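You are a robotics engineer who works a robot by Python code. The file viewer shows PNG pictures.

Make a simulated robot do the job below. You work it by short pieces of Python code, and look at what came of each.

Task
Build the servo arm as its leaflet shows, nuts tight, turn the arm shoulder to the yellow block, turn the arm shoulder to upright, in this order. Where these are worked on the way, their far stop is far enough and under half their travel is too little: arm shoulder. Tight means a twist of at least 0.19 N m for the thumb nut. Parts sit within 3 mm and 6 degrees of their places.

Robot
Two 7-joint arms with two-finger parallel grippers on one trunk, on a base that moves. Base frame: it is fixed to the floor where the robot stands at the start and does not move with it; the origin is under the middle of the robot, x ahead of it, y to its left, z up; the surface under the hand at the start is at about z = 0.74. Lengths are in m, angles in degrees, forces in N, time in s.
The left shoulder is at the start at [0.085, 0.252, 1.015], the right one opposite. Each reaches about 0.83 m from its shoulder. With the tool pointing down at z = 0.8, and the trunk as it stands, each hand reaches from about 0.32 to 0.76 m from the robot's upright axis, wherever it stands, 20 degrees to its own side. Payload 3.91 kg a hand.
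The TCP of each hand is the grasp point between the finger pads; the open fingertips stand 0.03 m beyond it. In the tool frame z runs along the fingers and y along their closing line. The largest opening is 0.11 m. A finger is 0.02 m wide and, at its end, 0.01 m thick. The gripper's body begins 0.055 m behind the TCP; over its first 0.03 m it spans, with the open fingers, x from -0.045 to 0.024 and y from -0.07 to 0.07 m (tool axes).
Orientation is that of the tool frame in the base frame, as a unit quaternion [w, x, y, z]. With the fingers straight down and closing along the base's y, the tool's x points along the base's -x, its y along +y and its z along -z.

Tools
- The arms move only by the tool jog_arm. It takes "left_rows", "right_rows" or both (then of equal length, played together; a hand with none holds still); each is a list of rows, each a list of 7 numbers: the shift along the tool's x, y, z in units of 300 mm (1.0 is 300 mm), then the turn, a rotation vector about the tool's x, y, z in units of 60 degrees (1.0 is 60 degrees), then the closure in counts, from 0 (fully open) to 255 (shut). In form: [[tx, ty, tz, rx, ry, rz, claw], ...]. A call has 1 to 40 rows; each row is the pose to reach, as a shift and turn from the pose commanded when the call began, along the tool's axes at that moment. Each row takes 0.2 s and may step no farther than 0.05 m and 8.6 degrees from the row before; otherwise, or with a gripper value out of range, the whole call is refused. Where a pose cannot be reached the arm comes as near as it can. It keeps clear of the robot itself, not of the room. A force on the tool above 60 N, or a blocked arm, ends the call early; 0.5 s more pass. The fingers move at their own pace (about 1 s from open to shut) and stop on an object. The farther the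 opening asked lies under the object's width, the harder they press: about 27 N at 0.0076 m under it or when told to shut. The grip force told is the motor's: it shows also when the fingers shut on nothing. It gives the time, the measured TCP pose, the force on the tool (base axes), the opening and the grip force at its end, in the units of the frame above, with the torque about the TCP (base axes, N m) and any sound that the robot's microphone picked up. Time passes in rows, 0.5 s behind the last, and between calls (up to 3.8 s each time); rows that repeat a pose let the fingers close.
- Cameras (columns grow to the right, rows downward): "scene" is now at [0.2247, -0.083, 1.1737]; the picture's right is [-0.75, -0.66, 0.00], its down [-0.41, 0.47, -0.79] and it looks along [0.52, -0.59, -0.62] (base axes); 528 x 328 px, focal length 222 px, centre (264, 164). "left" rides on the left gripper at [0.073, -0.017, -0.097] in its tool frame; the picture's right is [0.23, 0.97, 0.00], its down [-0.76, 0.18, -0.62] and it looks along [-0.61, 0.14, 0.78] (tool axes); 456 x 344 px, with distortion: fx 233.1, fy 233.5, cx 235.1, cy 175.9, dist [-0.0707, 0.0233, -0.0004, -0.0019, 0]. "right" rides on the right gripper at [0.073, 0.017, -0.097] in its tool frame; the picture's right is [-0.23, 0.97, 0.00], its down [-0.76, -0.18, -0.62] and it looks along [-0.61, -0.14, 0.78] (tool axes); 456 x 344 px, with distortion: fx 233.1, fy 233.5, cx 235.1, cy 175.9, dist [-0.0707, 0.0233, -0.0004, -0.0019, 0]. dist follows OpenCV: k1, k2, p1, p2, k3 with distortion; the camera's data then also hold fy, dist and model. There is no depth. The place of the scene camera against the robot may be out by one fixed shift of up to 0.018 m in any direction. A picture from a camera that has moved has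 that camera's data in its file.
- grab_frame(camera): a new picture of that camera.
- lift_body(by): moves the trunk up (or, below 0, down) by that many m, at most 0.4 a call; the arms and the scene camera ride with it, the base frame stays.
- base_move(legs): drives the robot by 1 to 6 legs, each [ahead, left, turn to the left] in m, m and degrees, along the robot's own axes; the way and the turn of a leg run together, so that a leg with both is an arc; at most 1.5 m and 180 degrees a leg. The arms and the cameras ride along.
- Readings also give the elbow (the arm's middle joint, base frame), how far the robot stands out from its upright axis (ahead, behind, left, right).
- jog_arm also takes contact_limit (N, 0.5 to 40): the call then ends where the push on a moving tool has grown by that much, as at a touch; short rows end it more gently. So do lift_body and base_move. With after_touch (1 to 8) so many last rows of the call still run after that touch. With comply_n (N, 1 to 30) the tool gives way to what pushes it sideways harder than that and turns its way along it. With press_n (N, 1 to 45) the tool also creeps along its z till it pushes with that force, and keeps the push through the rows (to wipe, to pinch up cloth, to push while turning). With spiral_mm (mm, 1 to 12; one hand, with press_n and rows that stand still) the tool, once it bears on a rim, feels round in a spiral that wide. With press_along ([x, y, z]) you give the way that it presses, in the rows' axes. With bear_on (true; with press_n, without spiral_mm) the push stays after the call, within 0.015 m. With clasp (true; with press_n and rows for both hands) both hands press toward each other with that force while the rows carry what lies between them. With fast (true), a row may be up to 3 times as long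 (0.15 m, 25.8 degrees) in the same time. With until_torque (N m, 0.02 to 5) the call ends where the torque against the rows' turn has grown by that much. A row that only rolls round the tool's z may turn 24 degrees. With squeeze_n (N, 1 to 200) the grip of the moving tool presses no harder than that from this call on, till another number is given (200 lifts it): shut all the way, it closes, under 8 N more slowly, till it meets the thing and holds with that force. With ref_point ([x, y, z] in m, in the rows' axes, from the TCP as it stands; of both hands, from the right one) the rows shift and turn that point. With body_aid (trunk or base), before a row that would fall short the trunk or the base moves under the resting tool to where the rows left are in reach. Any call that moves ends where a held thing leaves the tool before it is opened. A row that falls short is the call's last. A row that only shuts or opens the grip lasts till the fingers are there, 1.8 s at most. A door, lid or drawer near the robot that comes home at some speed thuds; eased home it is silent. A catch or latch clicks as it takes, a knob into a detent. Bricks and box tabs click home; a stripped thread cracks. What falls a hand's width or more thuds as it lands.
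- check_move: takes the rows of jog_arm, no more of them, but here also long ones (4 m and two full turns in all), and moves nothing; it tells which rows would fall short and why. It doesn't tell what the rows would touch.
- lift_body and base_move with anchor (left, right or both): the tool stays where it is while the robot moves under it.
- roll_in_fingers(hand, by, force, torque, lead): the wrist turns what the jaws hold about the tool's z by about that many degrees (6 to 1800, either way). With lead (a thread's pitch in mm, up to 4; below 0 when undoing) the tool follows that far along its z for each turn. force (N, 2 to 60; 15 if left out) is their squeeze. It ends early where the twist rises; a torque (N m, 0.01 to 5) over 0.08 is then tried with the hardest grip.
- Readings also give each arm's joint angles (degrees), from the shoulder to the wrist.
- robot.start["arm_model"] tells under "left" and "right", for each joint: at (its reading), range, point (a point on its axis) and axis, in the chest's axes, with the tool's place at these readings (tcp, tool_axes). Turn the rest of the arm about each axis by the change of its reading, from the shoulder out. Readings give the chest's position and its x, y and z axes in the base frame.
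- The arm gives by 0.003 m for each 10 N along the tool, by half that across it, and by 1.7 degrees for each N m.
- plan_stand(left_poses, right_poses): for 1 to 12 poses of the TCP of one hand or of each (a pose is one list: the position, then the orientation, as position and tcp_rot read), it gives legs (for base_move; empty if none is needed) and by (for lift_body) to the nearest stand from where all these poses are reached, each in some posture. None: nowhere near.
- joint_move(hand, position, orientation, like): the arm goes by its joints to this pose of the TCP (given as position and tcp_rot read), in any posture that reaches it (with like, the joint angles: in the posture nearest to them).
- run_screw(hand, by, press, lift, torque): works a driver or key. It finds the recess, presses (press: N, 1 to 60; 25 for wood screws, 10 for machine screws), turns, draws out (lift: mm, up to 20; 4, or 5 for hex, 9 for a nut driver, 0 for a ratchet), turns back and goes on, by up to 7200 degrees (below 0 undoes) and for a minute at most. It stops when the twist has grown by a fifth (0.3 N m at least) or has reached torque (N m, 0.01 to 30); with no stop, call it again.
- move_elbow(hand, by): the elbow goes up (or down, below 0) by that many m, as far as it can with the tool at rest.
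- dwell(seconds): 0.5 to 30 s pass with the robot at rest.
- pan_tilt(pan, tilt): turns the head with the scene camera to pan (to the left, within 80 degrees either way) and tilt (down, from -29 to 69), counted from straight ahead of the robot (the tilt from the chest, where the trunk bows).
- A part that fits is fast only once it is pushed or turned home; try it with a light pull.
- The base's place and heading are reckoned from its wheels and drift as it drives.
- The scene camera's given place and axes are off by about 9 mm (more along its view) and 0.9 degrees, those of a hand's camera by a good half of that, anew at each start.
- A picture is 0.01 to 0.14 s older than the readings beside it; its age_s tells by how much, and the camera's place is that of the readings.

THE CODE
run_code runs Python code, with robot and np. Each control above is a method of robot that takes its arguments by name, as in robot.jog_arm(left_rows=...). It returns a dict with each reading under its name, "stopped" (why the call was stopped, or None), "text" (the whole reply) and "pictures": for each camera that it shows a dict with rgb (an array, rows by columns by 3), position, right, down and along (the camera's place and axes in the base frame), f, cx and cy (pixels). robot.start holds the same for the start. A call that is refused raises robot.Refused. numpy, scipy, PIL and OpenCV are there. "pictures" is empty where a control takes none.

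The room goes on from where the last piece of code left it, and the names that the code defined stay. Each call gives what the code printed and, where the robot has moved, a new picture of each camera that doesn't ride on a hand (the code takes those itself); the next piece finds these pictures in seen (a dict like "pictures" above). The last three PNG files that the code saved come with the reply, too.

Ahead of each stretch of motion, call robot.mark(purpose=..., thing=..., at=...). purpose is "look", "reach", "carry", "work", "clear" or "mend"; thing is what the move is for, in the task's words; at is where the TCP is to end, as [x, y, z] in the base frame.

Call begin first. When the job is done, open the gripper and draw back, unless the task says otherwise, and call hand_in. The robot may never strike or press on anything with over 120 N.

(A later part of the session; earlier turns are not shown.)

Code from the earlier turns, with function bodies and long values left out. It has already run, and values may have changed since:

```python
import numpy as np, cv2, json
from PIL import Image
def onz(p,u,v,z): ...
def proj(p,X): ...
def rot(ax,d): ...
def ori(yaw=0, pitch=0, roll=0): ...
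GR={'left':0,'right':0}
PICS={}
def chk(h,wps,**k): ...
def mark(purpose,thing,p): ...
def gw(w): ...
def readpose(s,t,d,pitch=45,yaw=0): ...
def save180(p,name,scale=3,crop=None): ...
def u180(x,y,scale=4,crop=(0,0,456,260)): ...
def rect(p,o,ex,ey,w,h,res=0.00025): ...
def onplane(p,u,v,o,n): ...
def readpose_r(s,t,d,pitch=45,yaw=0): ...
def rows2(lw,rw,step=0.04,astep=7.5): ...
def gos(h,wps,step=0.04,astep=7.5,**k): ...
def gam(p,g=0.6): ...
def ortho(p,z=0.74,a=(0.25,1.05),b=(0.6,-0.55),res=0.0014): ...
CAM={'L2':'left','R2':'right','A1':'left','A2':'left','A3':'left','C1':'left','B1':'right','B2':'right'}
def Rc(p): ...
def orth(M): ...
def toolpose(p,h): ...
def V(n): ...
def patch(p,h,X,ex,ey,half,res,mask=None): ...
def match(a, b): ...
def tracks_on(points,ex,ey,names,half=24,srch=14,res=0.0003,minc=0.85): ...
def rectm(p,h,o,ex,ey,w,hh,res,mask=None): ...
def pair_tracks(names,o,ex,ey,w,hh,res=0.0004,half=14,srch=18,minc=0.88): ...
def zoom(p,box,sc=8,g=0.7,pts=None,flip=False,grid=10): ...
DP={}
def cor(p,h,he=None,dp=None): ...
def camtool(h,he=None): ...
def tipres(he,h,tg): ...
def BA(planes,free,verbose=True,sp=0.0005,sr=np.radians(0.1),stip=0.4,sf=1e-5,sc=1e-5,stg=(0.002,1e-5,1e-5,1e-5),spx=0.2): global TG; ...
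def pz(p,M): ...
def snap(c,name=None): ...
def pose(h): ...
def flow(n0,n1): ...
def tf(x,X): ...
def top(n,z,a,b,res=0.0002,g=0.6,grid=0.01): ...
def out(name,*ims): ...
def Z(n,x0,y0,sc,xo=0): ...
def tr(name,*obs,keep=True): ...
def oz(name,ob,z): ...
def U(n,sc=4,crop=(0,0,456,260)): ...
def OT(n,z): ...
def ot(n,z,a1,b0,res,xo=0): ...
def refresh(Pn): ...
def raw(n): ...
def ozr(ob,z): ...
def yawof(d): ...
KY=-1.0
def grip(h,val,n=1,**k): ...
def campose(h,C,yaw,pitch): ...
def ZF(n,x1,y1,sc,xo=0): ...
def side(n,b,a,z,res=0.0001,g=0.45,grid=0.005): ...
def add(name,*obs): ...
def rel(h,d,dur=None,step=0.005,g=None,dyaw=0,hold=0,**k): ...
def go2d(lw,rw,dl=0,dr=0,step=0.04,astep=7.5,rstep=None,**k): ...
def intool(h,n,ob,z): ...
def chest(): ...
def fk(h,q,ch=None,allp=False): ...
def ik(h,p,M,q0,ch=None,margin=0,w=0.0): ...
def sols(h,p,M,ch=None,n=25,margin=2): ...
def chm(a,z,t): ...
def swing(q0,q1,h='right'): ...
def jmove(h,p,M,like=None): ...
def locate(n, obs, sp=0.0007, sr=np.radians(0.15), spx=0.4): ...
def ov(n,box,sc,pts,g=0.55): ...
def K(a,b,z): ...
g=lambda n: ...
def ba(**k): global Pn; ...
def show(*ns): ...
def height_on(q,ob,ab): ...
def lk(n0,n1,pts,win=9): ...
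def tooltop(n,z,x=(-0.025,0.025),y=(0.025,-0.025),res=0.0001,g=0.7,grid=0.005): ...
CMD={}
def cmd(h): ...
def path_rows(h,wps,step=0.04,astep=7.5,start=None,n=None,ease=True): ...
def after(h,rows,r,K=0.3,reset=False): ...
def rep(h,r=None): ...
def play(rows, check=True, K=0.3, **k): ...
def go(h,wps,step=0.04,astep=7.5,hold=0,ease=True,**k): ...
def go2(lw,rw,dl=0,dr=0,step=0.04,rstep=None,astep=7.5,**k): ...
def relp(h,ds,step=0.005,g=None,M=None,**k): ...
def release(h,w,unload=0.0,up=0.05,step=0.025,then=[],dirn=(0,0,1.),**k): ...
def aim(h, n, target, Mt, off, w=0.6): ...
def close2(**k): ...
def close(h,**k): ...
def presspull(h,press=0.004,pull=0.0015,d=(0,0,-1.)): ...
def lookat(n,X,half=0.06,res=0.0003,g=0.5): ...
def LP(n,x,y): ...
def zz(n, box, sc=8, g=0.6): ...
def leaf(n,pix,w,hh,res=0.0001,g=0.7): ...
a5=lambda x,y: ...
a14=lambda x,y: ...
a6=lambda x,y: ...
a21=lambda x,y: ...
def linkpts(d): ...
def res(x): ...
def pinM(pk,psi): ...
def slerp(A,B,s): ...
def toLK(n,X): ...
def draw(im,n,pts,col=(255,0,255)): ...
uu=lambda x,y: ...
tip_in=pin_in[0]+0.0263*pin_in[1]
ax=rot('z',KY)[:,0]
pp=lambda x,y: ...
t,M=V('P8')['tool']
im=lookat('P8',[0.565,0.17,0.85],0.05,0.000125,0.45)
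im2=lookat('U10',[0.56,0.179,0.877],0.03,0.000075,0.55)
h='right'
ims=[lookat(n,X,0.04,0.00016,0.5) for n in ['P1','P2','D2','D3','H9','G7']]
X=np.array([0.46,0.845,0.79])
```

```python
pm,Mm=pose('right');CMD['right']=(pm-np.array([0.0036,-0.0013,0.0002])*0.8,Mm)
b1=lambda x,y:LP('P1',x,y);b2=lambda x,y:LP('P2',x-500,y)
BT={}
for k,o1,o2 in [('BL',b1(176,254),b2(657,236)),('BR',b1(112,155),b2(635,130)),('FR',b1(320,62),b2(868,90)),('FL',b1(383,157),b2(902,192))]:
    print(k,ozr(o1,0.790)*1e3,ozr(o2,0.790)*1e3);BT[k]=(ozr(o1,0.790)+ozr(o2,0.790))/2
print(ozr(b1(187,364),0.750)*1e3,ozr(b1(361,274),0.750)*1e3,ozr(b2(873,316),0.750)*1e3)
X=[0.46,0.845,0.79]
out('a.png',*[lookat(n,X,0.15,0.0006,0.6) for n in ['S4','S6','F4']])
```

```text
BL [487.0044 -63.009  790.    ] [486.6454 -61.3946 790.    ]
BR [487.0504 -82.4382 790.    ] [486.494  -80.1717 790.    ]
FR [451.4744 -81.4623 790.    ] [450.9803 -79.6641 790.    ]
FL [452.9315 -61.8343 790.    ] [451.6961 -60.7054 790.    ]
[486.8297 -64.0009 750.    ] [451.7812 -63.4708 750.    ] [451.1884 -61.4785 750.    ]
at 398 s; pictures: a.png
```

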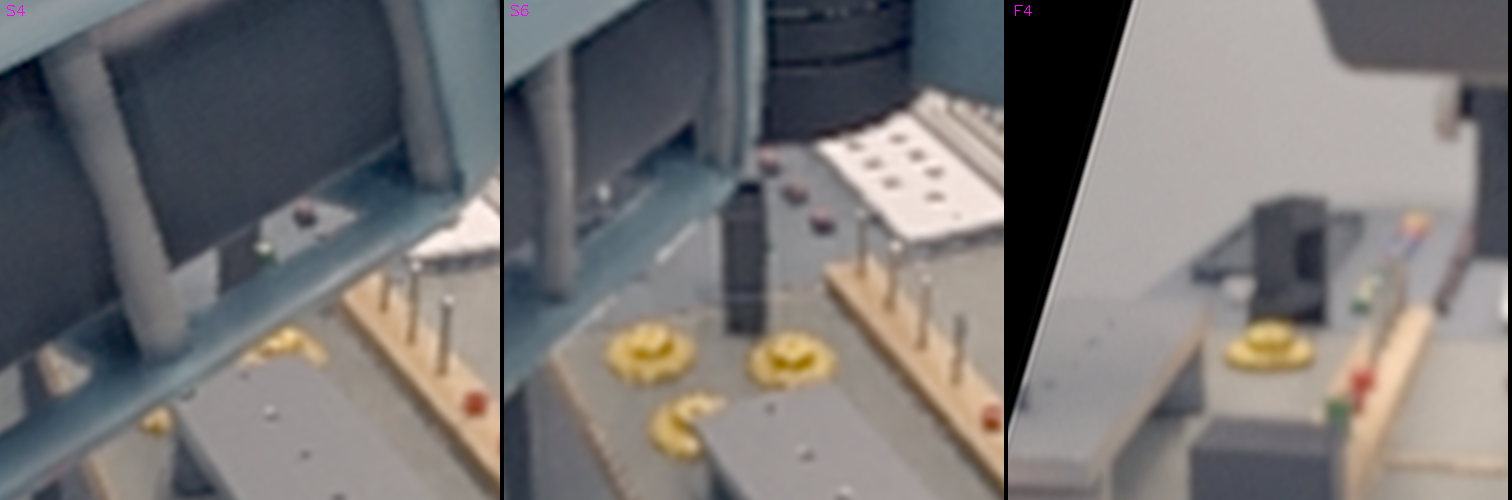

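```python
def seq(h,w,wps,step=0.04,astep=7.5,pre=None):
    # optional unloading shift, open the fingers in place, then flow along the waypoints
    p,M=cmd(h);g=gw(w);u=M.T@np.array(pre if pre is not None else [0,0,0.]);r0=[float(x) for x in u/0.3]+[0,0,0]
    rows=([r0+[GR[h]]] if pre is not None else [])+[r0+[g]]
    g0=GR[h];GR[h]=g;rr,_=path_rows(h,wps,step,astep);GR[h]=g0
    return rows+rr
pl,Ml0=cmd('left');pr,Mr0=cmd('right')
BS=np.array([0.469,-0.0712,0.80])
Lr=seq('left',0.06,[(pl-0.04*Ml0[:,2],None,None),([0.57,0.30,1.03],ori(85,18),None),([0.48,0.62,0.99],ori(70,15),None),([0.44,0.785,0.925],ori(62,15),gw(0.065))],0.047,pre=[0,0,-0.001])
Rr_=seq('right',0.028,[(pr-0.028*ax,None,None),([0.495,0.10,0.90],ori(0,35),None),([0.475,-0.03,0.875],ori(0,6),gw(0.038)),(BS+[0,0,0.045],ori(KY),gw(0.038))],0.035,pre=0.003*ax)
print(len(Lr),len(Rr_))
mark('reach','blue servo',BS)
r=play({'left':Lr,'right':Rr_})
if r:
    pl_=snap('left','V1');pr_=snap('right','Q1')
    out('a.png',cv2.resize(pl_['rgb'][::-1,::-1],None,fx=2,fy=2,interpolation=cv2.INTER_CUBIC),cv2.resize(pr_['rgb'][::-1,::-1],None,fx=2,fy=2,interpolation=cv2.INTER_CUBIC))
    out('b.png',lookat('V1',[0.46,0.845,0.79],0.08,0.00018,0.45),top('Q1',0.79,(0.435,0.505),(-0.04,-0.10),0.0001,g=0.5,grid=0.005))
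```

```text
20 14
NOT MOVED right hand would fall short: row 7, 8, 9, 10, 11, 12, 13, 14, 15, 16, 17, 18, 19, 20 (row 7: joint 4 at its end (1 is at the shoulder); short by 0.011 m and 2.0 degrees; another posture of the arm reaches the last pose; with body_aid the robot looks for a place from which the rows are in reach)
at 398 s; pictures: scene
```

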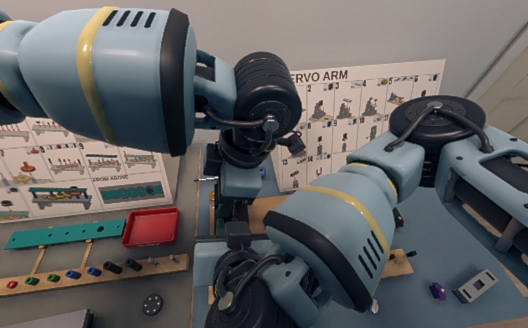

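```python
for pit in [0,-10,-20]:
    Mb=ori(KY,pit);Pb=np.array([0.469,-0.0712,0.780])-0.02*Mb[:,2]
    wp=[(pr-0.024*ax,None,None),([0.52,0.135,0.90],ori(3,25),None),([0.52,0.03,0.885],ori(0,pit),gw(0.038)),(Pb+[0.01,0.02,0.055],Mb,None),(Pb+[0,0,0.045],Mb,None)]
    print(pit,end=' ');chk('right',wp+[(Pb,None,None),(Pb+[0,0,0.04],None,None)],step=0.035)
```

```text
0 17 rows: every row is in reach
-10 18 rows: every row is in reach
-20 19 rows: right hand would fall short: row 9, 10, 11 (row 9: the arm would meet the other arm; short by 0.007 m and 3.0 degrees; another posture of the arm reaches the last pose; with body_aid the robot looks for a place from which the rows are in reach)
at 398 s; pictures: scene
```

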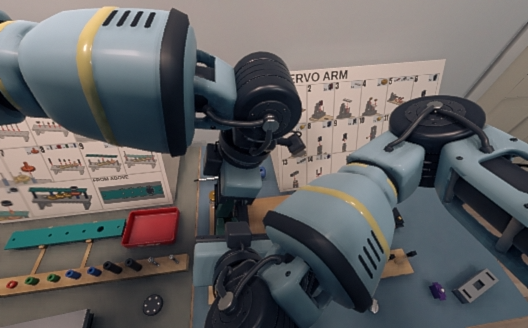

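```python
Mb=ori(KY,0);Pb=np.array([0.469,-0.0712,0.800])
wp=[(pr-0.024*ax,None,None),([0.52,0.135,0.90],ori(3,25),None),([0.52,0.03,0.885],ori(0,0),gw(0.038)),(Pb+[0.01,0.02,0.055],Mb,None),(Pb+[0,0,0.045],Mb,None)]
Rr_=seq('right',0.028,wp,0.035,pre=0.003*ax)
mark('reach','blue servo',Pb)
r=play({'left':Lr,'right':Rr_})
if r:
    pl_=snap('left','V1');pr_=snap('right','Q1')
    out('a.png',cv2.resize(pl_['rgb'][::-1,::-1],None,fx=2,fy=2,interpolation=cv2.INTER_CUBIC),cv2.resize(pr_['rgb'][::-1,::-1],None,fx=2,fy=2,interpolation=cv2.INTER_CUBIC))
    out('b.png',lookat('V1',[0.46,0.845,0.79],0.08,0.00018,0.45),top('Q1',0.79,(0.435,0.505),(-0.04,-0.10),0.0001,g=0.5,grid=0.005))
```

```text
left t 402.3 p [0.4415 0.7842 0.9242] z=[ 0.119  0.23  -0.966] y=[-0.884  0.468  0.002] F [ 0.3  0.9 -0.4] M [-0.02 -0.01  0.  ] w 0.0644 gf 0.1 q [ 138  117 -106  117 -111   90 -118]
   left track err mm [ 1.5 -0.8 -0.8] deg [0.07 0.12 0.09]
right t 402.3 p [ 0.4687 -0.0714  0.8459] z=[ 0.004  0.004 -1.   ] y=[0.013 1.    0.004] F [-0.1  0.3 -0.3] M [ 0.02 -0.    0.01] w 0.0375 gf 0.0 q [ 99  61 -94 144  69 -85  85]
   right track err mm [-0.3 -0.2  0.9] deg [ 0.23 -0.21  0.27]
at 402 s; pictures: scene, a.png, b.png
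```

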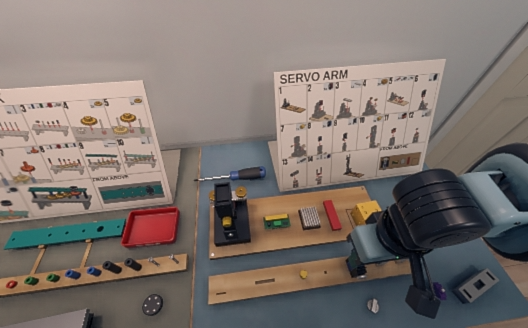

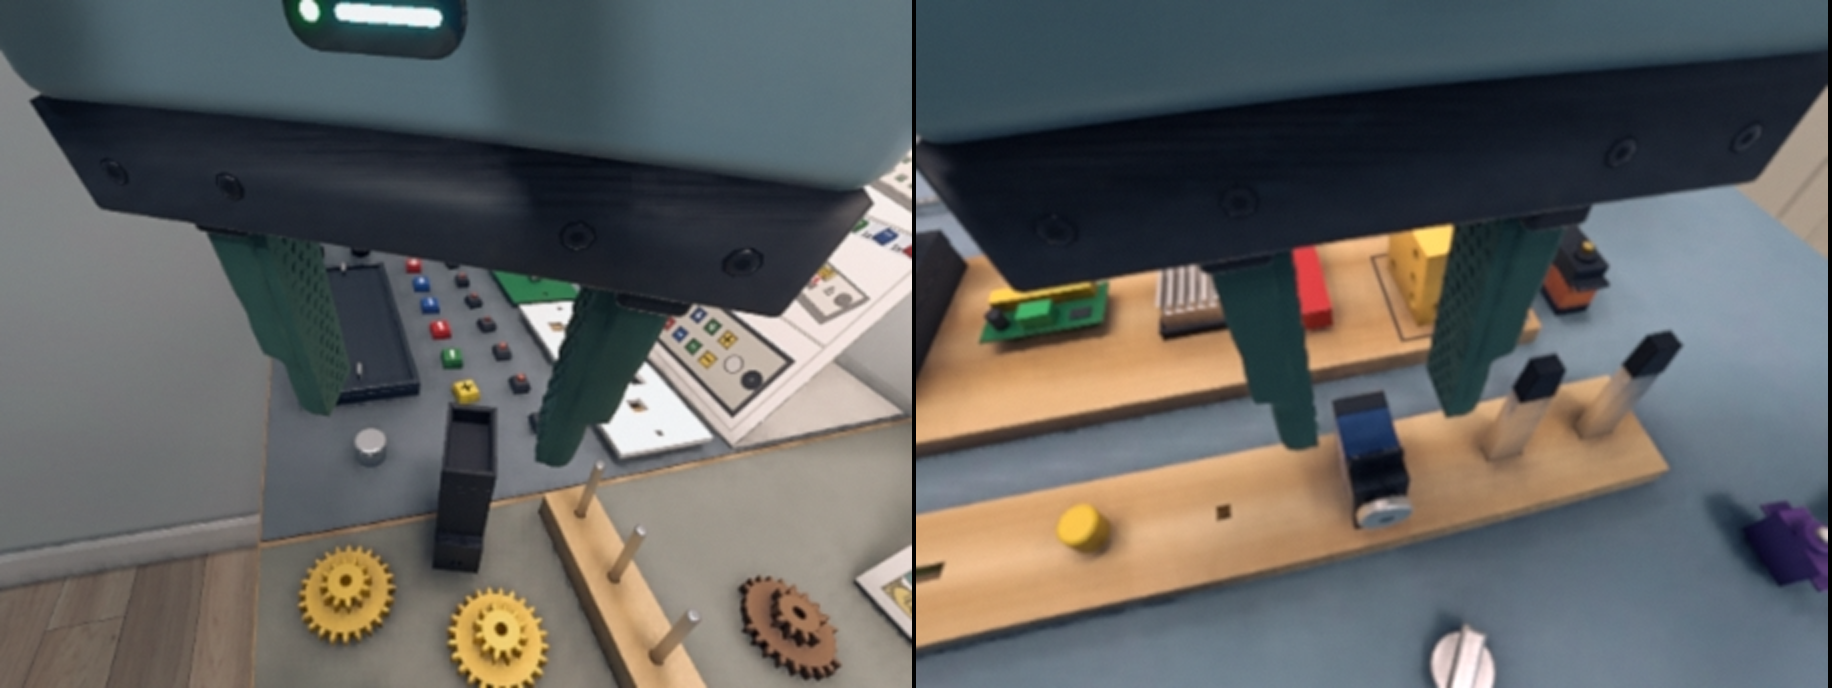

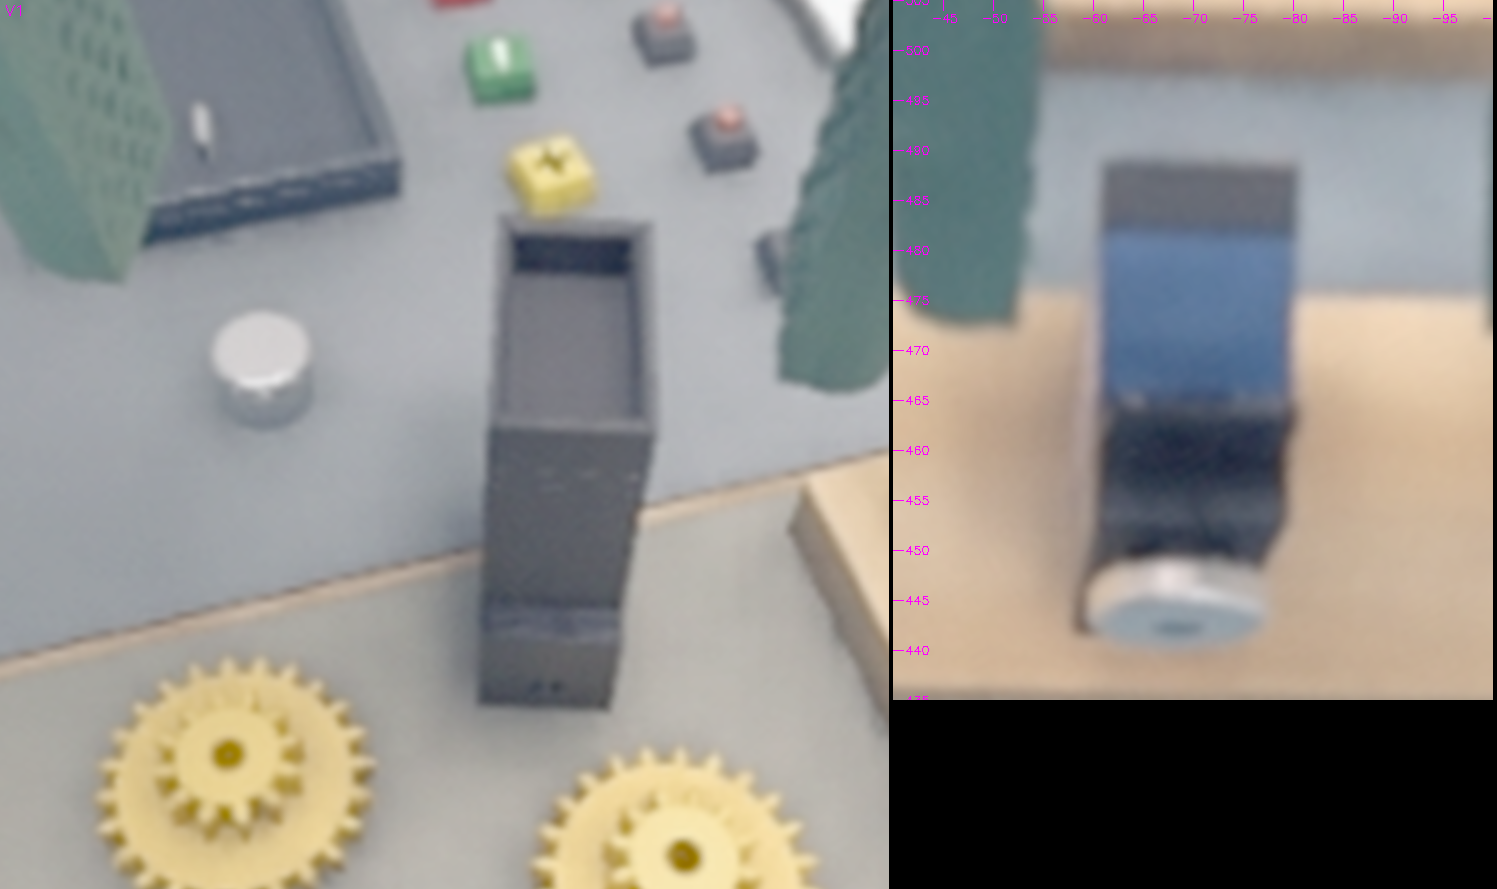

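```python
h='right'
Pb=np.array([0.4725,-0.0707,0.800]);Pp=np.array([0.588,0.179,0.976])
r=chk(h,[(Pb,Mb,None),(Pb+[0,0,0.02],Mb,None),(Pb+[0.03,0.03,0.08],Mb,None),(Pp+[-0.02,-0.08,0.03],Mb,None),(Pp+[0,0,0.03],Mb,None),(Pp,Mb,None)])
if 'every row' in r['text']:
    tg=aim(h,'Q1',Pb,Mb,[0,0,0])
    go(h,[(tg+[0,0,0.025],Mb,None),(tg,Mb,gw(0.032))],step=0.018)
    snap('right','Q2');out('a.png',top('Q2',0.79,(0.435,0.505),(-0.04,-0.10),0.0001,g=0.5,grid=0.005))
```

```text
14 rows: every row is in reach
right t 403.6 p [ 0.473  -0.0711  0.8008] z=[-0.001  0.003 -1.   ] y=[0.016 1.    0.003] F [ 0.1 -0.7 -0.2] M [-0.   -0.03 -0.02] w 0.0327 gf 0.0 q [ 93  59 -97 139  61 -82  84]
   right track err mm [ 0.5 -0.4  0.8] deg [0.16 0.07 0.07]
at 404 s; pictures: scene, a.png
```

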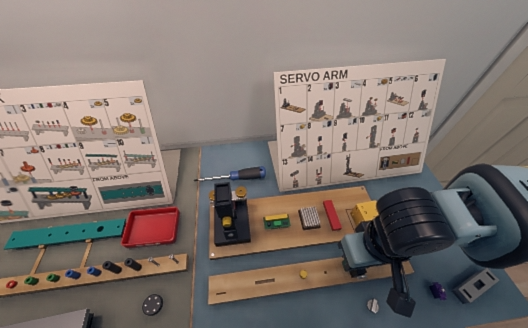

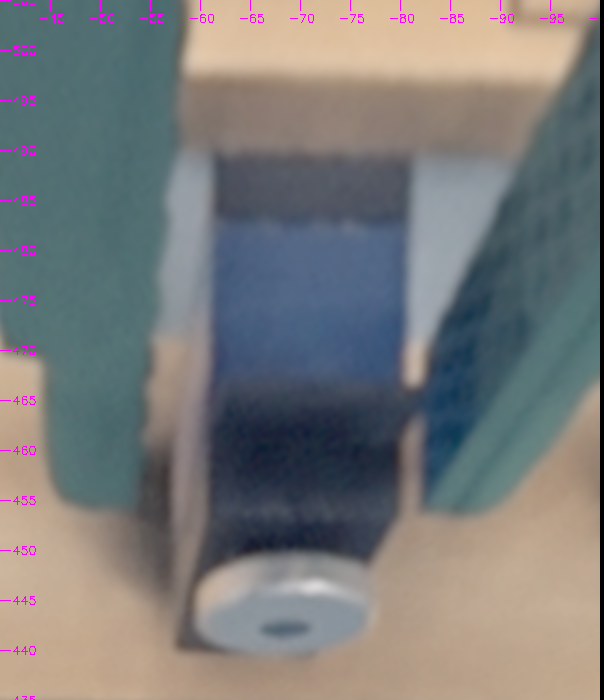

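```python
h='right'
close(h);snap('right','Q3')
vv=lambda x,y:LP('V1',x,y)
bl,br=ozr(vv(478,705),0.74),ozr(vv(610,710),0.74);print(bl*1e3,br*1e3,np.linalg.norm(bl-br))
fo=[vv(487,428),vv(655,432),vv(654,223),vv(503,214)]
for z in [0.82,0.825,0.83,0.835,0.84]:
    c=np.array([ozr(o_,z) for o_ in fo]);d=c[2]+c[3]-c[0]-c[1];e=d/np.linalg.norm(d)
    print(z,(c.mean(0)*1e3).round(1),'w',np.linalg.norm(c[0]-c[1]).round(4),np.linalg.norm(c[2]-c[3]).round(4),'L',(np.linalg.norm(d)/2).round(4),'yaw',np.degrees(np.arctan2(d[1],d[0])).round(1),'leg out',(((bl+br)/2-c.mean(0))@e).round(4))
out('a.png',top('Q3',0.79,(0.435,0.505),(-0.04,-0.10),0.0001,g=0.45,grid=0.005),lookat('V1',[0.455,0.835,0.785],0.045,0.0001,0.35))
snap('scene','S_c');out('b.png',lookat('S_c',[0.586,0.179,0.87],0.1,0.0003,0.5))
```

```text
right t 404.1 p [ 0.473  -0.0708  0.8008] z=[-0.001  0.003 -1.   ] y=[0.016 1.    0.003] F [-0.1  0.5  0.5] M [ 0.03 -0.    0.02] w 0.0198 gf 27.2 q [ 93  59 -97 139  61 -82  84]
   right track err mm [ 0.4 -0.   0.6] deg [0.14 0.06 0.05]
[458.6889 818.1348 740.    ] [483.0613 809.5695 740.    ] 0.025833621511433986
0.82 [481.6 841.9 820. ] w 0.0261 0.0264 L 0.0471 yaw 68.5 leg out -0.03
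0.825 [479.7 837.7 825. ] w 0.0254 0.0257 L 0.0458 yaw 68.5 leg out -0.0255
0.83 [477.8 833.6 830. ] w 0.0247 0.0249 L 0.0445 yaw 68.5 leg out -0.0209
0.835 [475.9 829.4 835. ] w 0.024 0.0242 L 0.0432 yaw 68.5 leg out -0.0163
0.84 [474.  825.2 840. ] w 0.0233 0.0235 L 0.0419 yaw 68.5 leg out -0.0117
at 404 s; pictures: scene, a.png, b.png
```

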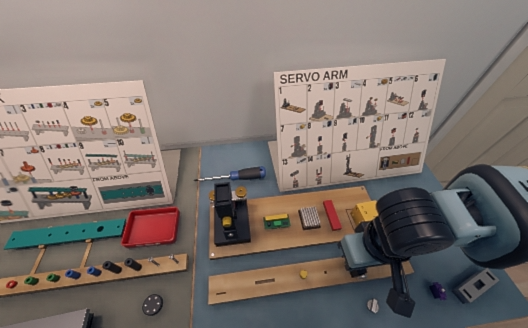

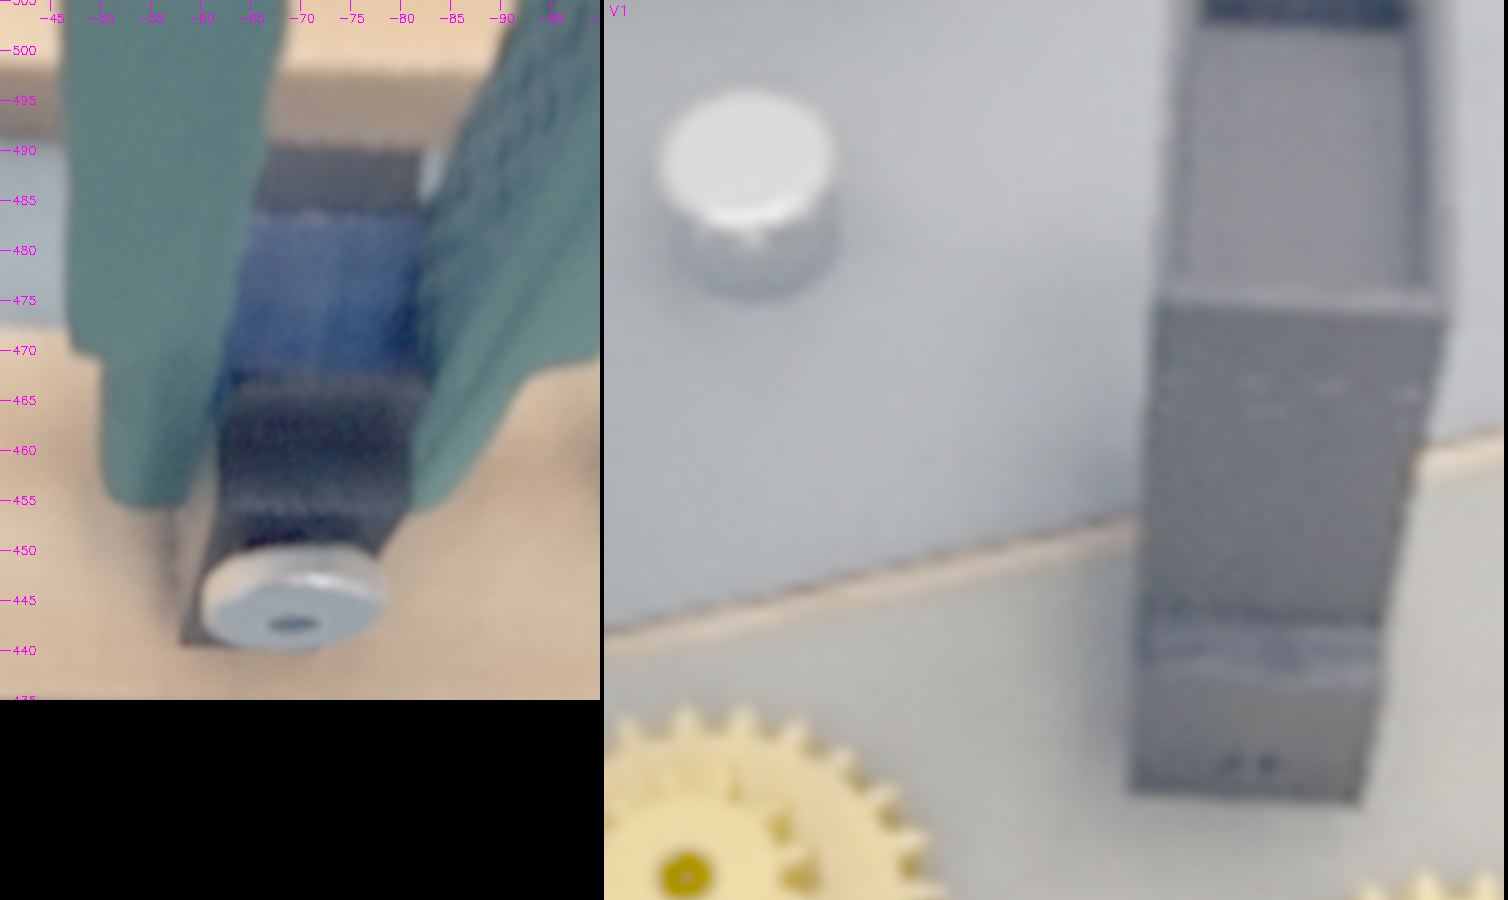

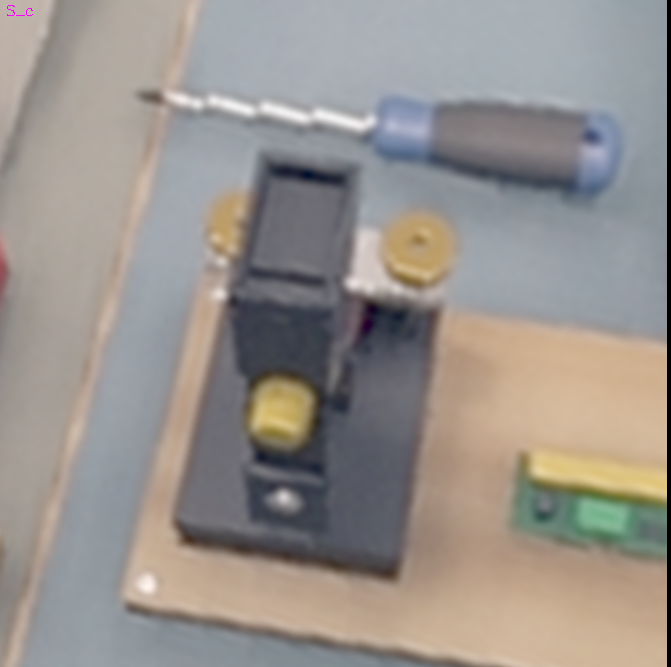

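```python
FC=np.array([0.4806,0.8398,0.8225]);Mf=ori(158.5,18);Pf=FC+[0,0,-0.011]-0.02*Mf[:,2]
pl,Ml0=cmd('left');pr,_=cmd('right')
lw=[([0.475,0.815,0.925],ori(110,16),None),(Pf-0.075*Mf[:,2],ori(152,18),None),(Pf-0.058*Mf[:,2],Mf,gw(0.064))]
Pp=np.array([0.587,0.179,1.004])
rw=[(pr+[0,0,0.018],None,None),(pr+[0.025,0.025,0.09],None,None),(Pp+[-0.025,-0.07,0.008],None,None),(Pp+[-0.003,-0.008,0.006],None,None),(Pp,None,None)]
Mpl=ori(KY+90,18);Ppl=np.array([0.586,0.179,1.03])
chk('left',lw+[(Pf,Mf,None),(Pf+[0,0,0.1],Mf,None),([0.5,0.6,1.05],ori(130,18),None),(Ppl+[0,0.05,0.05],Mpl,None),(Ppl,Mpl,None)],step=0.049,astep=8.5)
mark('carry','blue servo',[0.587,0.179,0.977])
r=go2(lw,rw,step=0.035)
if r:
    pl_=snap('left','V2');pr_=snap('right','Q4')
    out('a.png',cv2.resize(pl_['rgb'][::-1,::-1],None,fx=2,fy=2,interpolation=cv2.INTER_CUBIC),cv2.resize(pr_['rgb'][::-1,::-1],None,fx=2,fy=2,interpolation=cv2.INTER_CUBIC))
    out('b.png',lookat('V2',[0.48,0.84,0.785],0.05,0.00011,0.4),lookat('Q4',[0.575,0.179,0.945],0.045,0.0001,0.4))
```

```text
32 rows: left hand would fall short: row 27, 28, 29, 30, 31, 32 (row 27: joint 2 at its end (1 is at the shoulder); short by 0.015 m and 1.0 degrees; another posture of the arm reaches the last pose; with body_aid the robot looks for a place from which the rows are in reach)
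left t 407.8 p [0.5041 0.8319 0.8841] z=[-0.288  0.114 -0.951] y=[-0.366 -0.931 -0.   ] F [ 1.3 -0.2  0.4] M [0.03 0.02 0.03] w 0.0644 gf 0.1 q [ 132   89 -117   81  -96   94  -29]
   left track err mm [ 1.1  0.9 -1.6] deg [0.03 0.02 0.02]
right t 407.8 p [0.5877 0.1805 1.0043] z=[-0.002  0.003 -1.   ] y=[0.018 1.    0.003] F [ 0.4  0.5 -0.8] M [0.02 0.01 0.02] w 0.0198 gf 26.9 q [119  10 -81 100  93 -98  92]
   right track err mm [0.7 1.5 0.3] deg [ 0.12  0.09 -0.04]
at 408 s; pictures: scene, a.png, b.png
```

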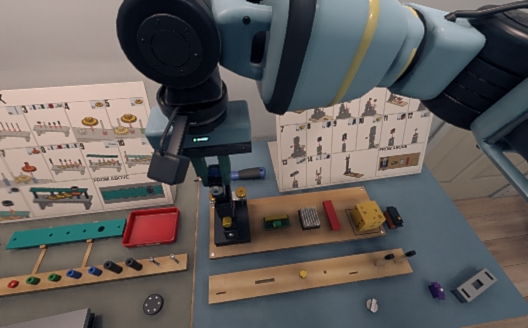

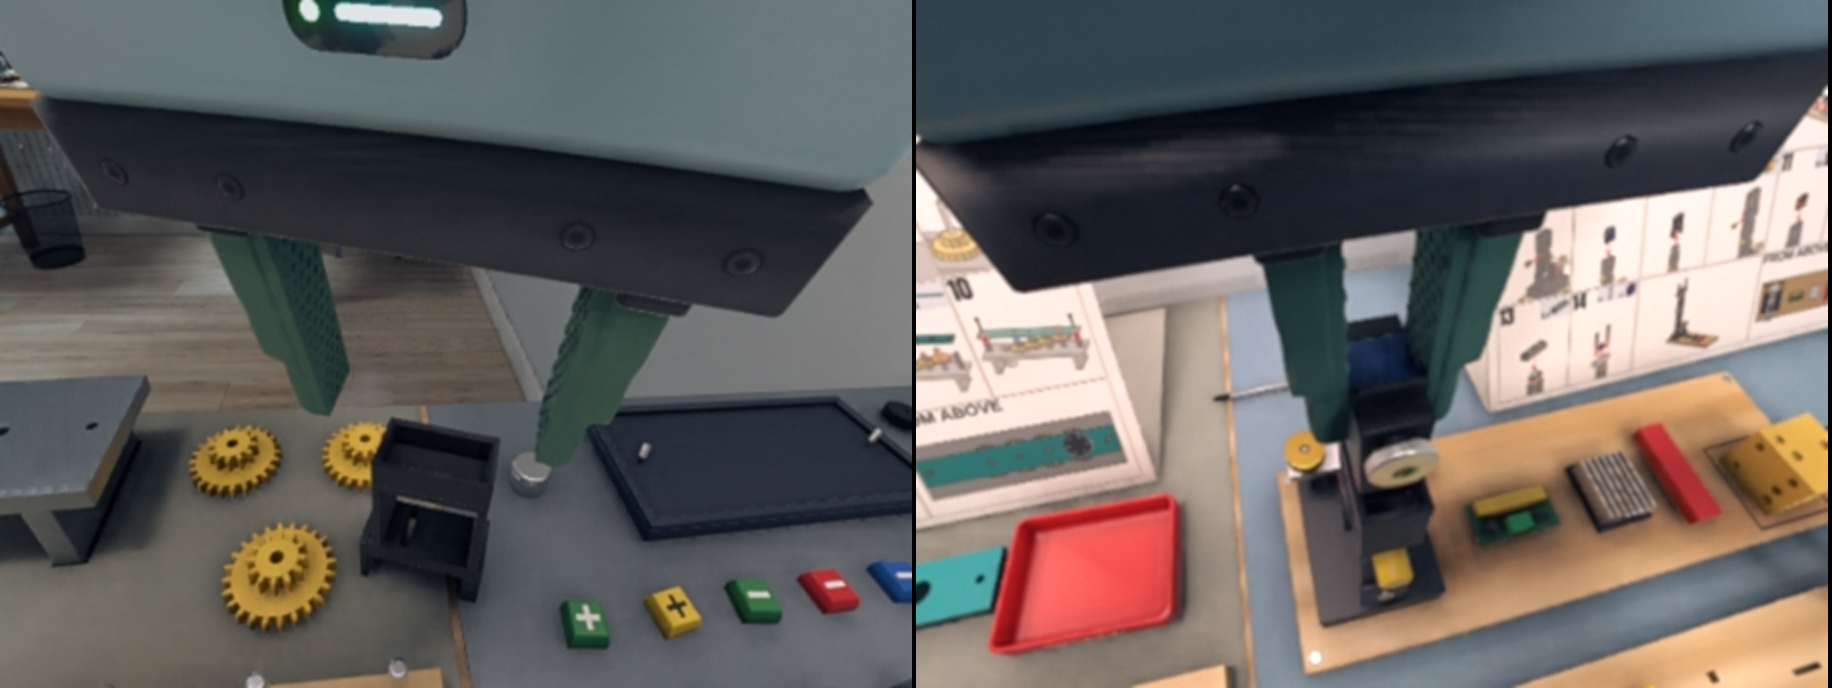

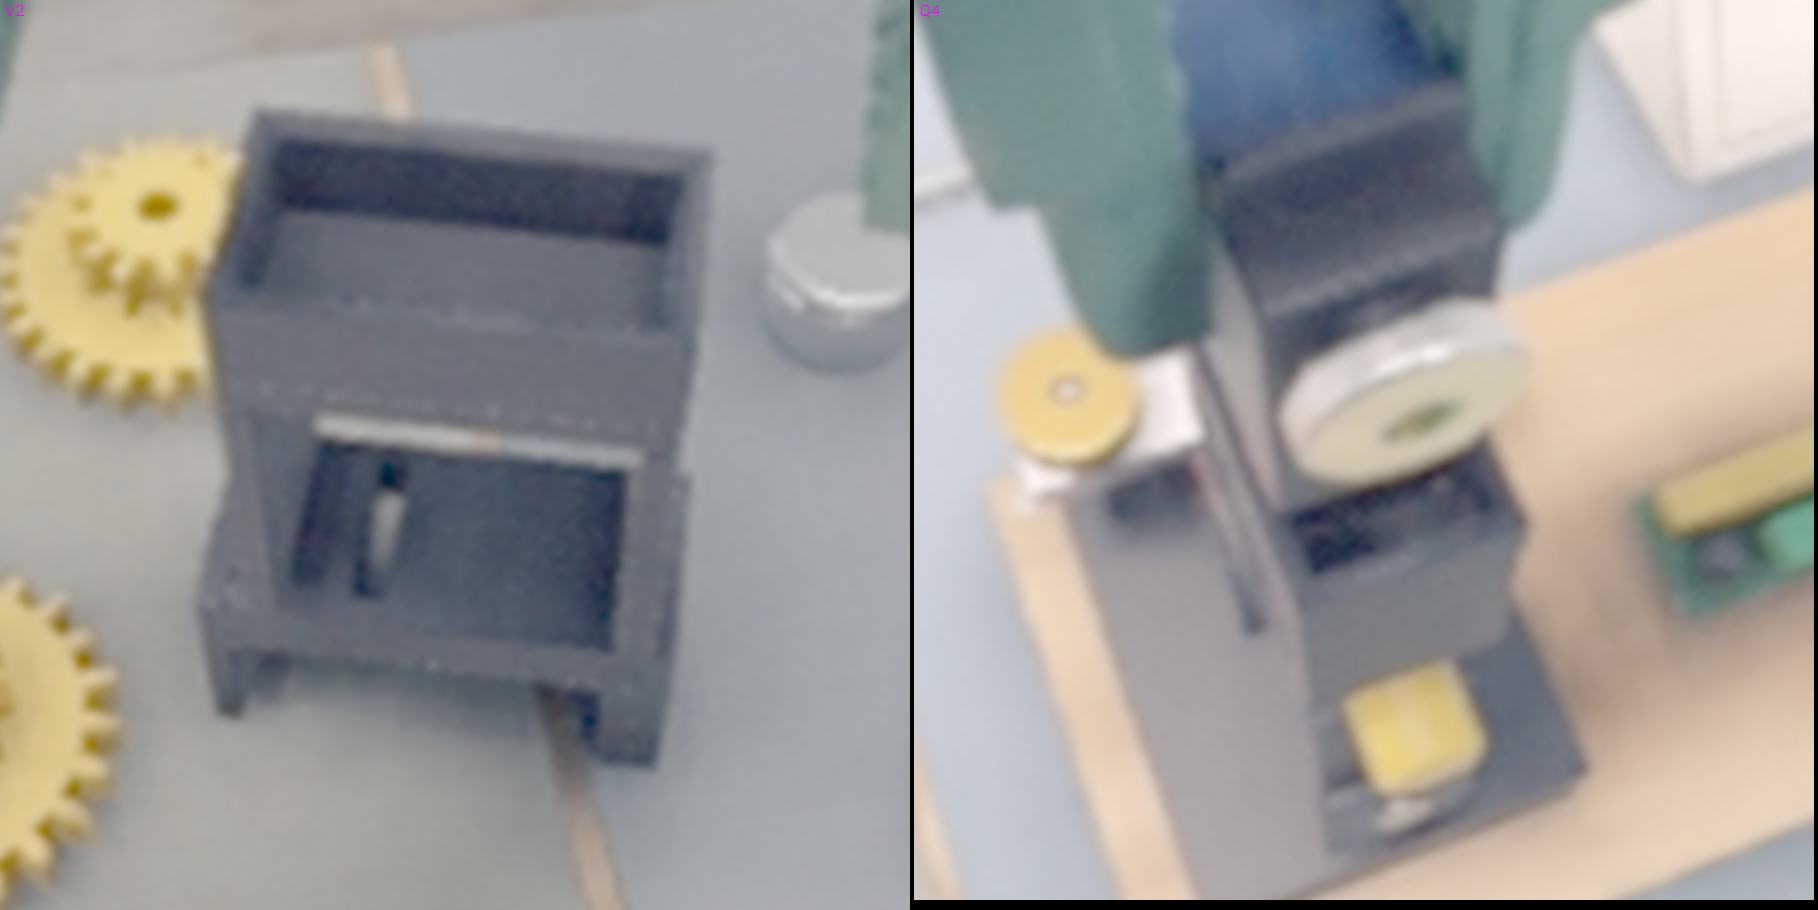

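```python
im=lookat('Q4',[0.575,0.179,0.93],0.06,0.0001,0.4)
LT=np.array([0.5864,0.1790,0.9343]);Rt=rot('z',KY)
LC={k:LT+Rt@np.array([sx*0.0215,sy*0.0129,0]) for k,sx,sy in [('FL',-1,1),('FR',-1,-1),('BL',1,1),('BR',1,-1)]}
draw(im,'Q4',['stLt','bbFR','btFL','scrFL','scrBL','bbFL','leafBL','glBR','axle']+list(LC.values()))
out('a.png',im)
im=lookat('Q3',[0.465,-0.07,0.775],0.03,0.000075,0.4);out('b.png',im)
```

```text
at 408 s; pictures: a.png, b.png
```

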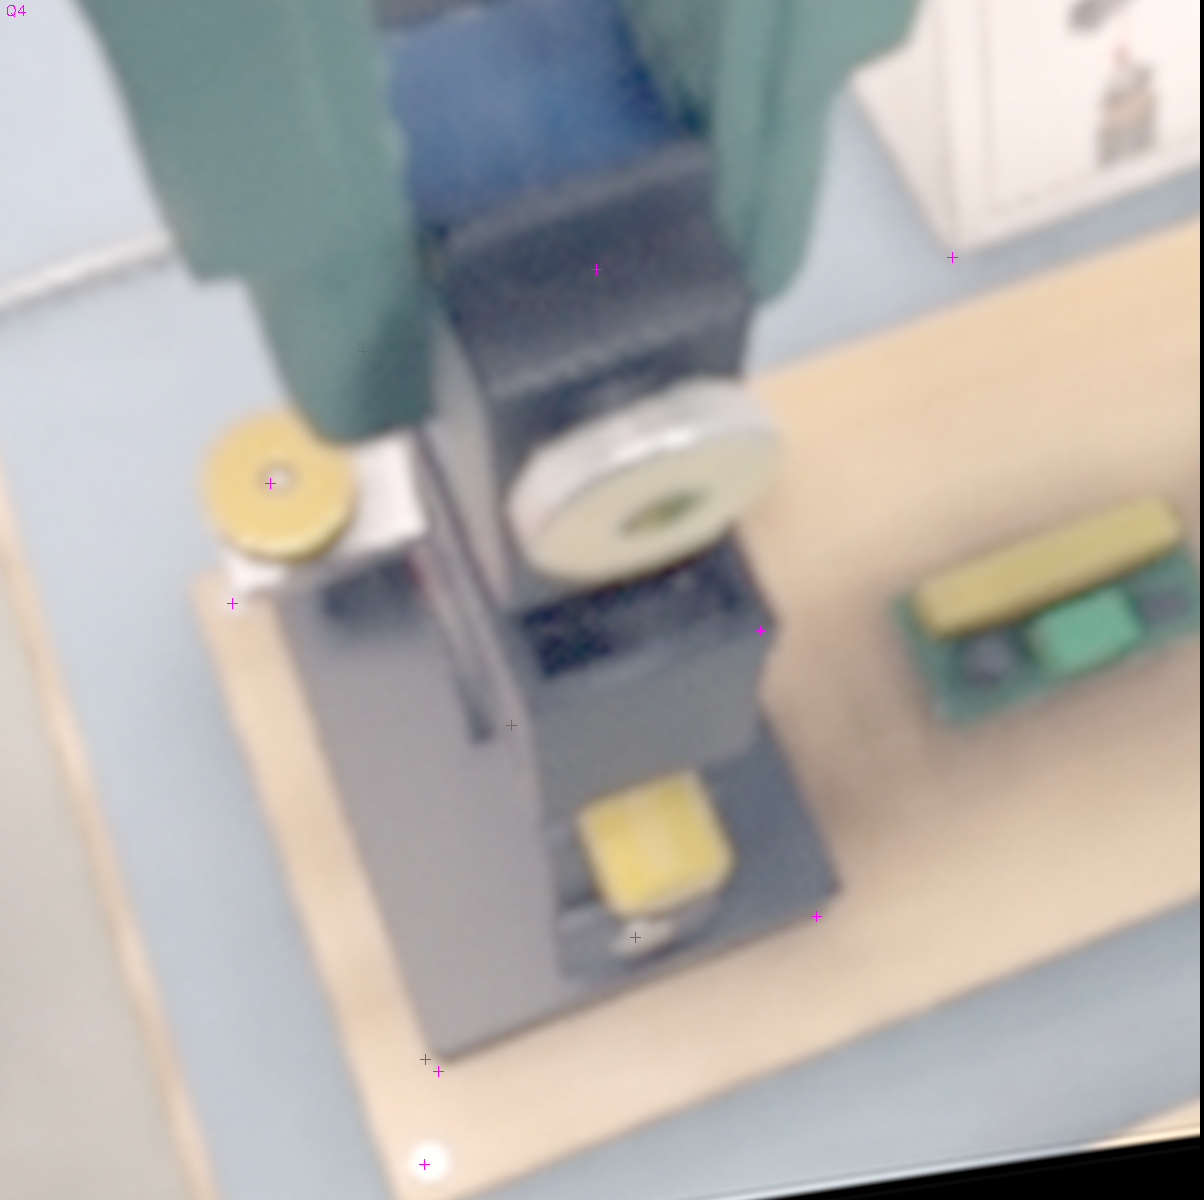

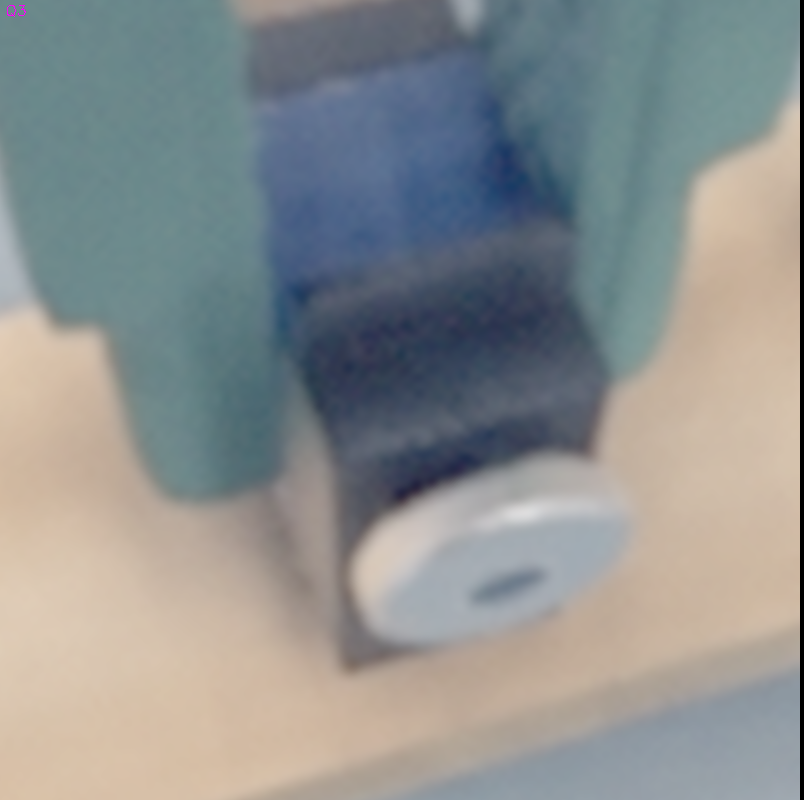

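```python
q3=lambda x,y:LP('Q3',x,y);q4=lambda x,y:LP('Q4',x,y)
for nm,ob,z in [('bFL',q3(343,674),0.7505),('tFL',q3(338,462),0.7905),('tFR',q3(610,385),0.7905)]:
    t,M=raw('Q3')['tool'];print(nm,(M.T@(ozr(ob,z)-t)*1e3).round(1))
for nm,ob,z in [('bFL',q4(508,612),0.0503),('tFL',q4(490,400),0.0103),('tFR',q4(752,305),0.0103)]: print(nm,(intool('right','Q4',ob,z)*1e3).round(1))
OQ=[('stLt',q4(278,478)),('scrFL',q4(428,1161)),('bbFL',q4(446,1064)),('leafBL',q4(960,255)),('axle',q4(646,936))]
lc=[q4(527,715),q4(779,622)]
q=locate('Q4',OQ,sp=0.002,sr=np.radians(0.2),spx=0.5)
for ob in lc: print((onz(q,ob[1],ob[2],0.9343)*1e3).round(1))
print(LC,q['tool'][0],q['position'])
out('a.png',top('Q4',0.9343,(0.555,0.605),(0.205,0.155),0.0000625,g=0.4,grid=0.005))
```

```text
bFL [18.5  9.  50.4]
tFL [19.2  8.5 10.4]
tFR [ 19.3 -10.1  10.3]
bFL [18.9  9.1 50.3]
tFL [19.2  8.5 10.3]
tFR [ 19.  -10.   10.3]
Q4 dp mm [ 0.2   1.34 -0.45] [0.03 0.04 0.09] res [-0.1 -0.1 -0.4  0.   0.2 -0.5  0.1  0.1  0.3  0.4]
[565.5 191.9 934.3]
[564.8 165.9 934.3]
{'FL': array([0.5651, 0.1923, 0.9343]), 'FR': array([0.5647, 0.1665, 0.9343]), 'BL': array([0.6081, 0.1915, 0.9343]), 'BR': array([0.6077, 0.1657, 0.9343])} [0.5879 0.1818 1.0039] [0.518  0.2041 1.0977]
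at 408 s; pictures: a.png
```

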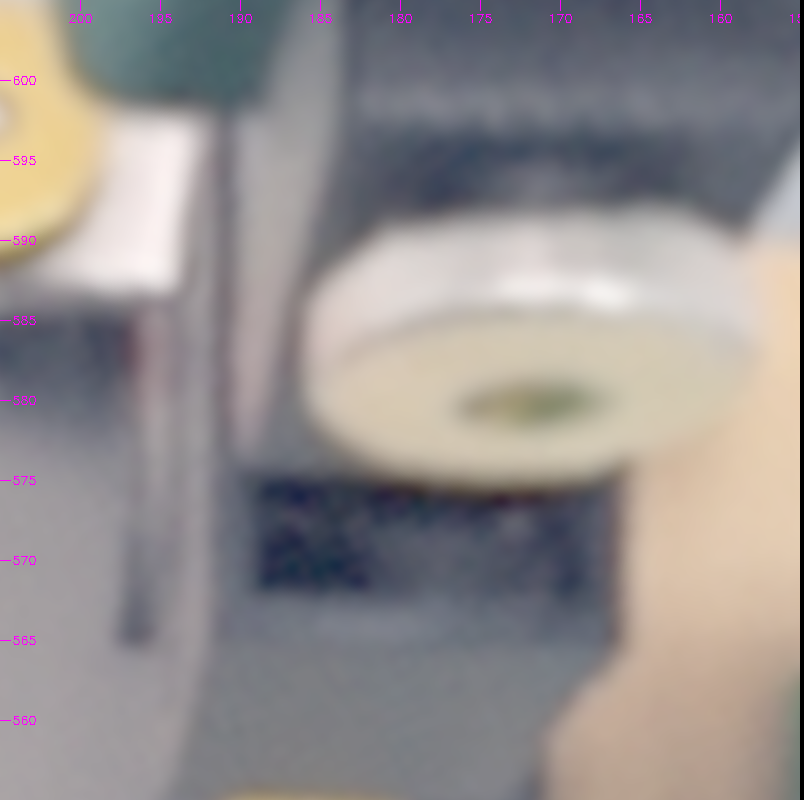

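```python
h='right'
sv_in=np.array([0.0189,-0.0007,0.0503]);Mb=ori(KY)
tg=aim(h,'Q4',[0.5683,0.1789,0.9388],Mb,sv_in,w=1.0)
go(h,[(tg+[0,0,0.007],Mb,None),(tg,Mb,None)],step=0.008,contact_limit=5)
snap('right','Q5');DP['Q5']=DP['Q4'].copy()
t,M=V('Q5')['tool'];print((t+M@sv_in)*1e3,V('Q5')['position'])
out('a.png',top('Q5',0.9343,(0.555,0.605),(0.205,0.155),0.0000625,g=0.4,grid=0.005))
```

```text
right t 408.8 p [0.5866 0.1774 0.9882] z=[ 0.005 -0.005 -1.   ] y=[ 0.018  1.    -0.004] F [-0.2 -0.1 -0.5] M [ 0.01 -0.02  0.03] w 0.0195 gf 27.1 q [117  10 -83 102  92 -98  92]
   right track err mm [-0.6 -1.9 -0.9] deg [-0.26 -0.26 -0.05]
[568.0515 178.1531 937.3924] [0.5163 0.2018 1.081 ]
at 409 s; pictures: scene, a.png
```

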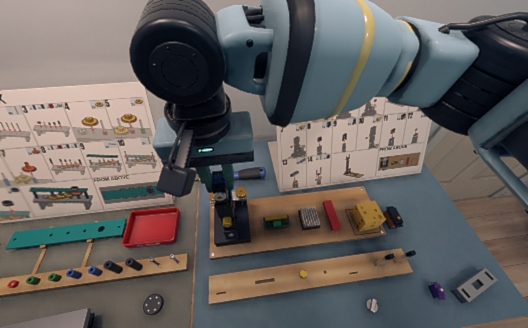

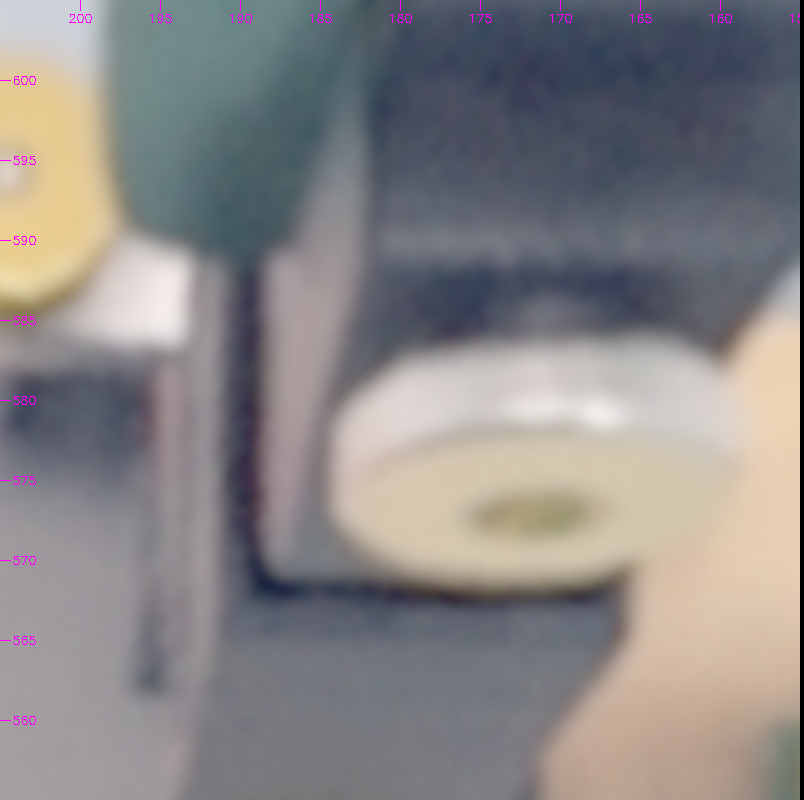

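```python
h='right'
r=relp(h,[(0.0004,0,-0.002),(0.0004,0,-0.015)],step=0.003,contact_limit=7)
snap('right','Q6');DP['Q6']=DP['Q4'].copy()
t,M=V('Q6')['tool'];print((t+M@sv_in)*1e3)
out('a.png',top('Q6',0.9343,(0.555,0.605),(0.205,0.155),0.0000625,g=0.4,grid=0.005))
```

```text
right t 410.2 p [0.5883 0.1775 0.977 ] z=[ 0.005 -0.004 -1.   ] y=[ 0.016  1.    -0.004] F [-0.9 -0.2  2.9] M [0.01 0.02 0.  ] w 0.0195 gf 26.9 q [116  10 -84 102  90 -97  92]
   right track err mm [ 0.9 -1.2  3.2] deg [-0.18 -0.2   0.08]
[569.8016 178.2063 926.2043]
at 410 s; pictures: scene, a.png
```

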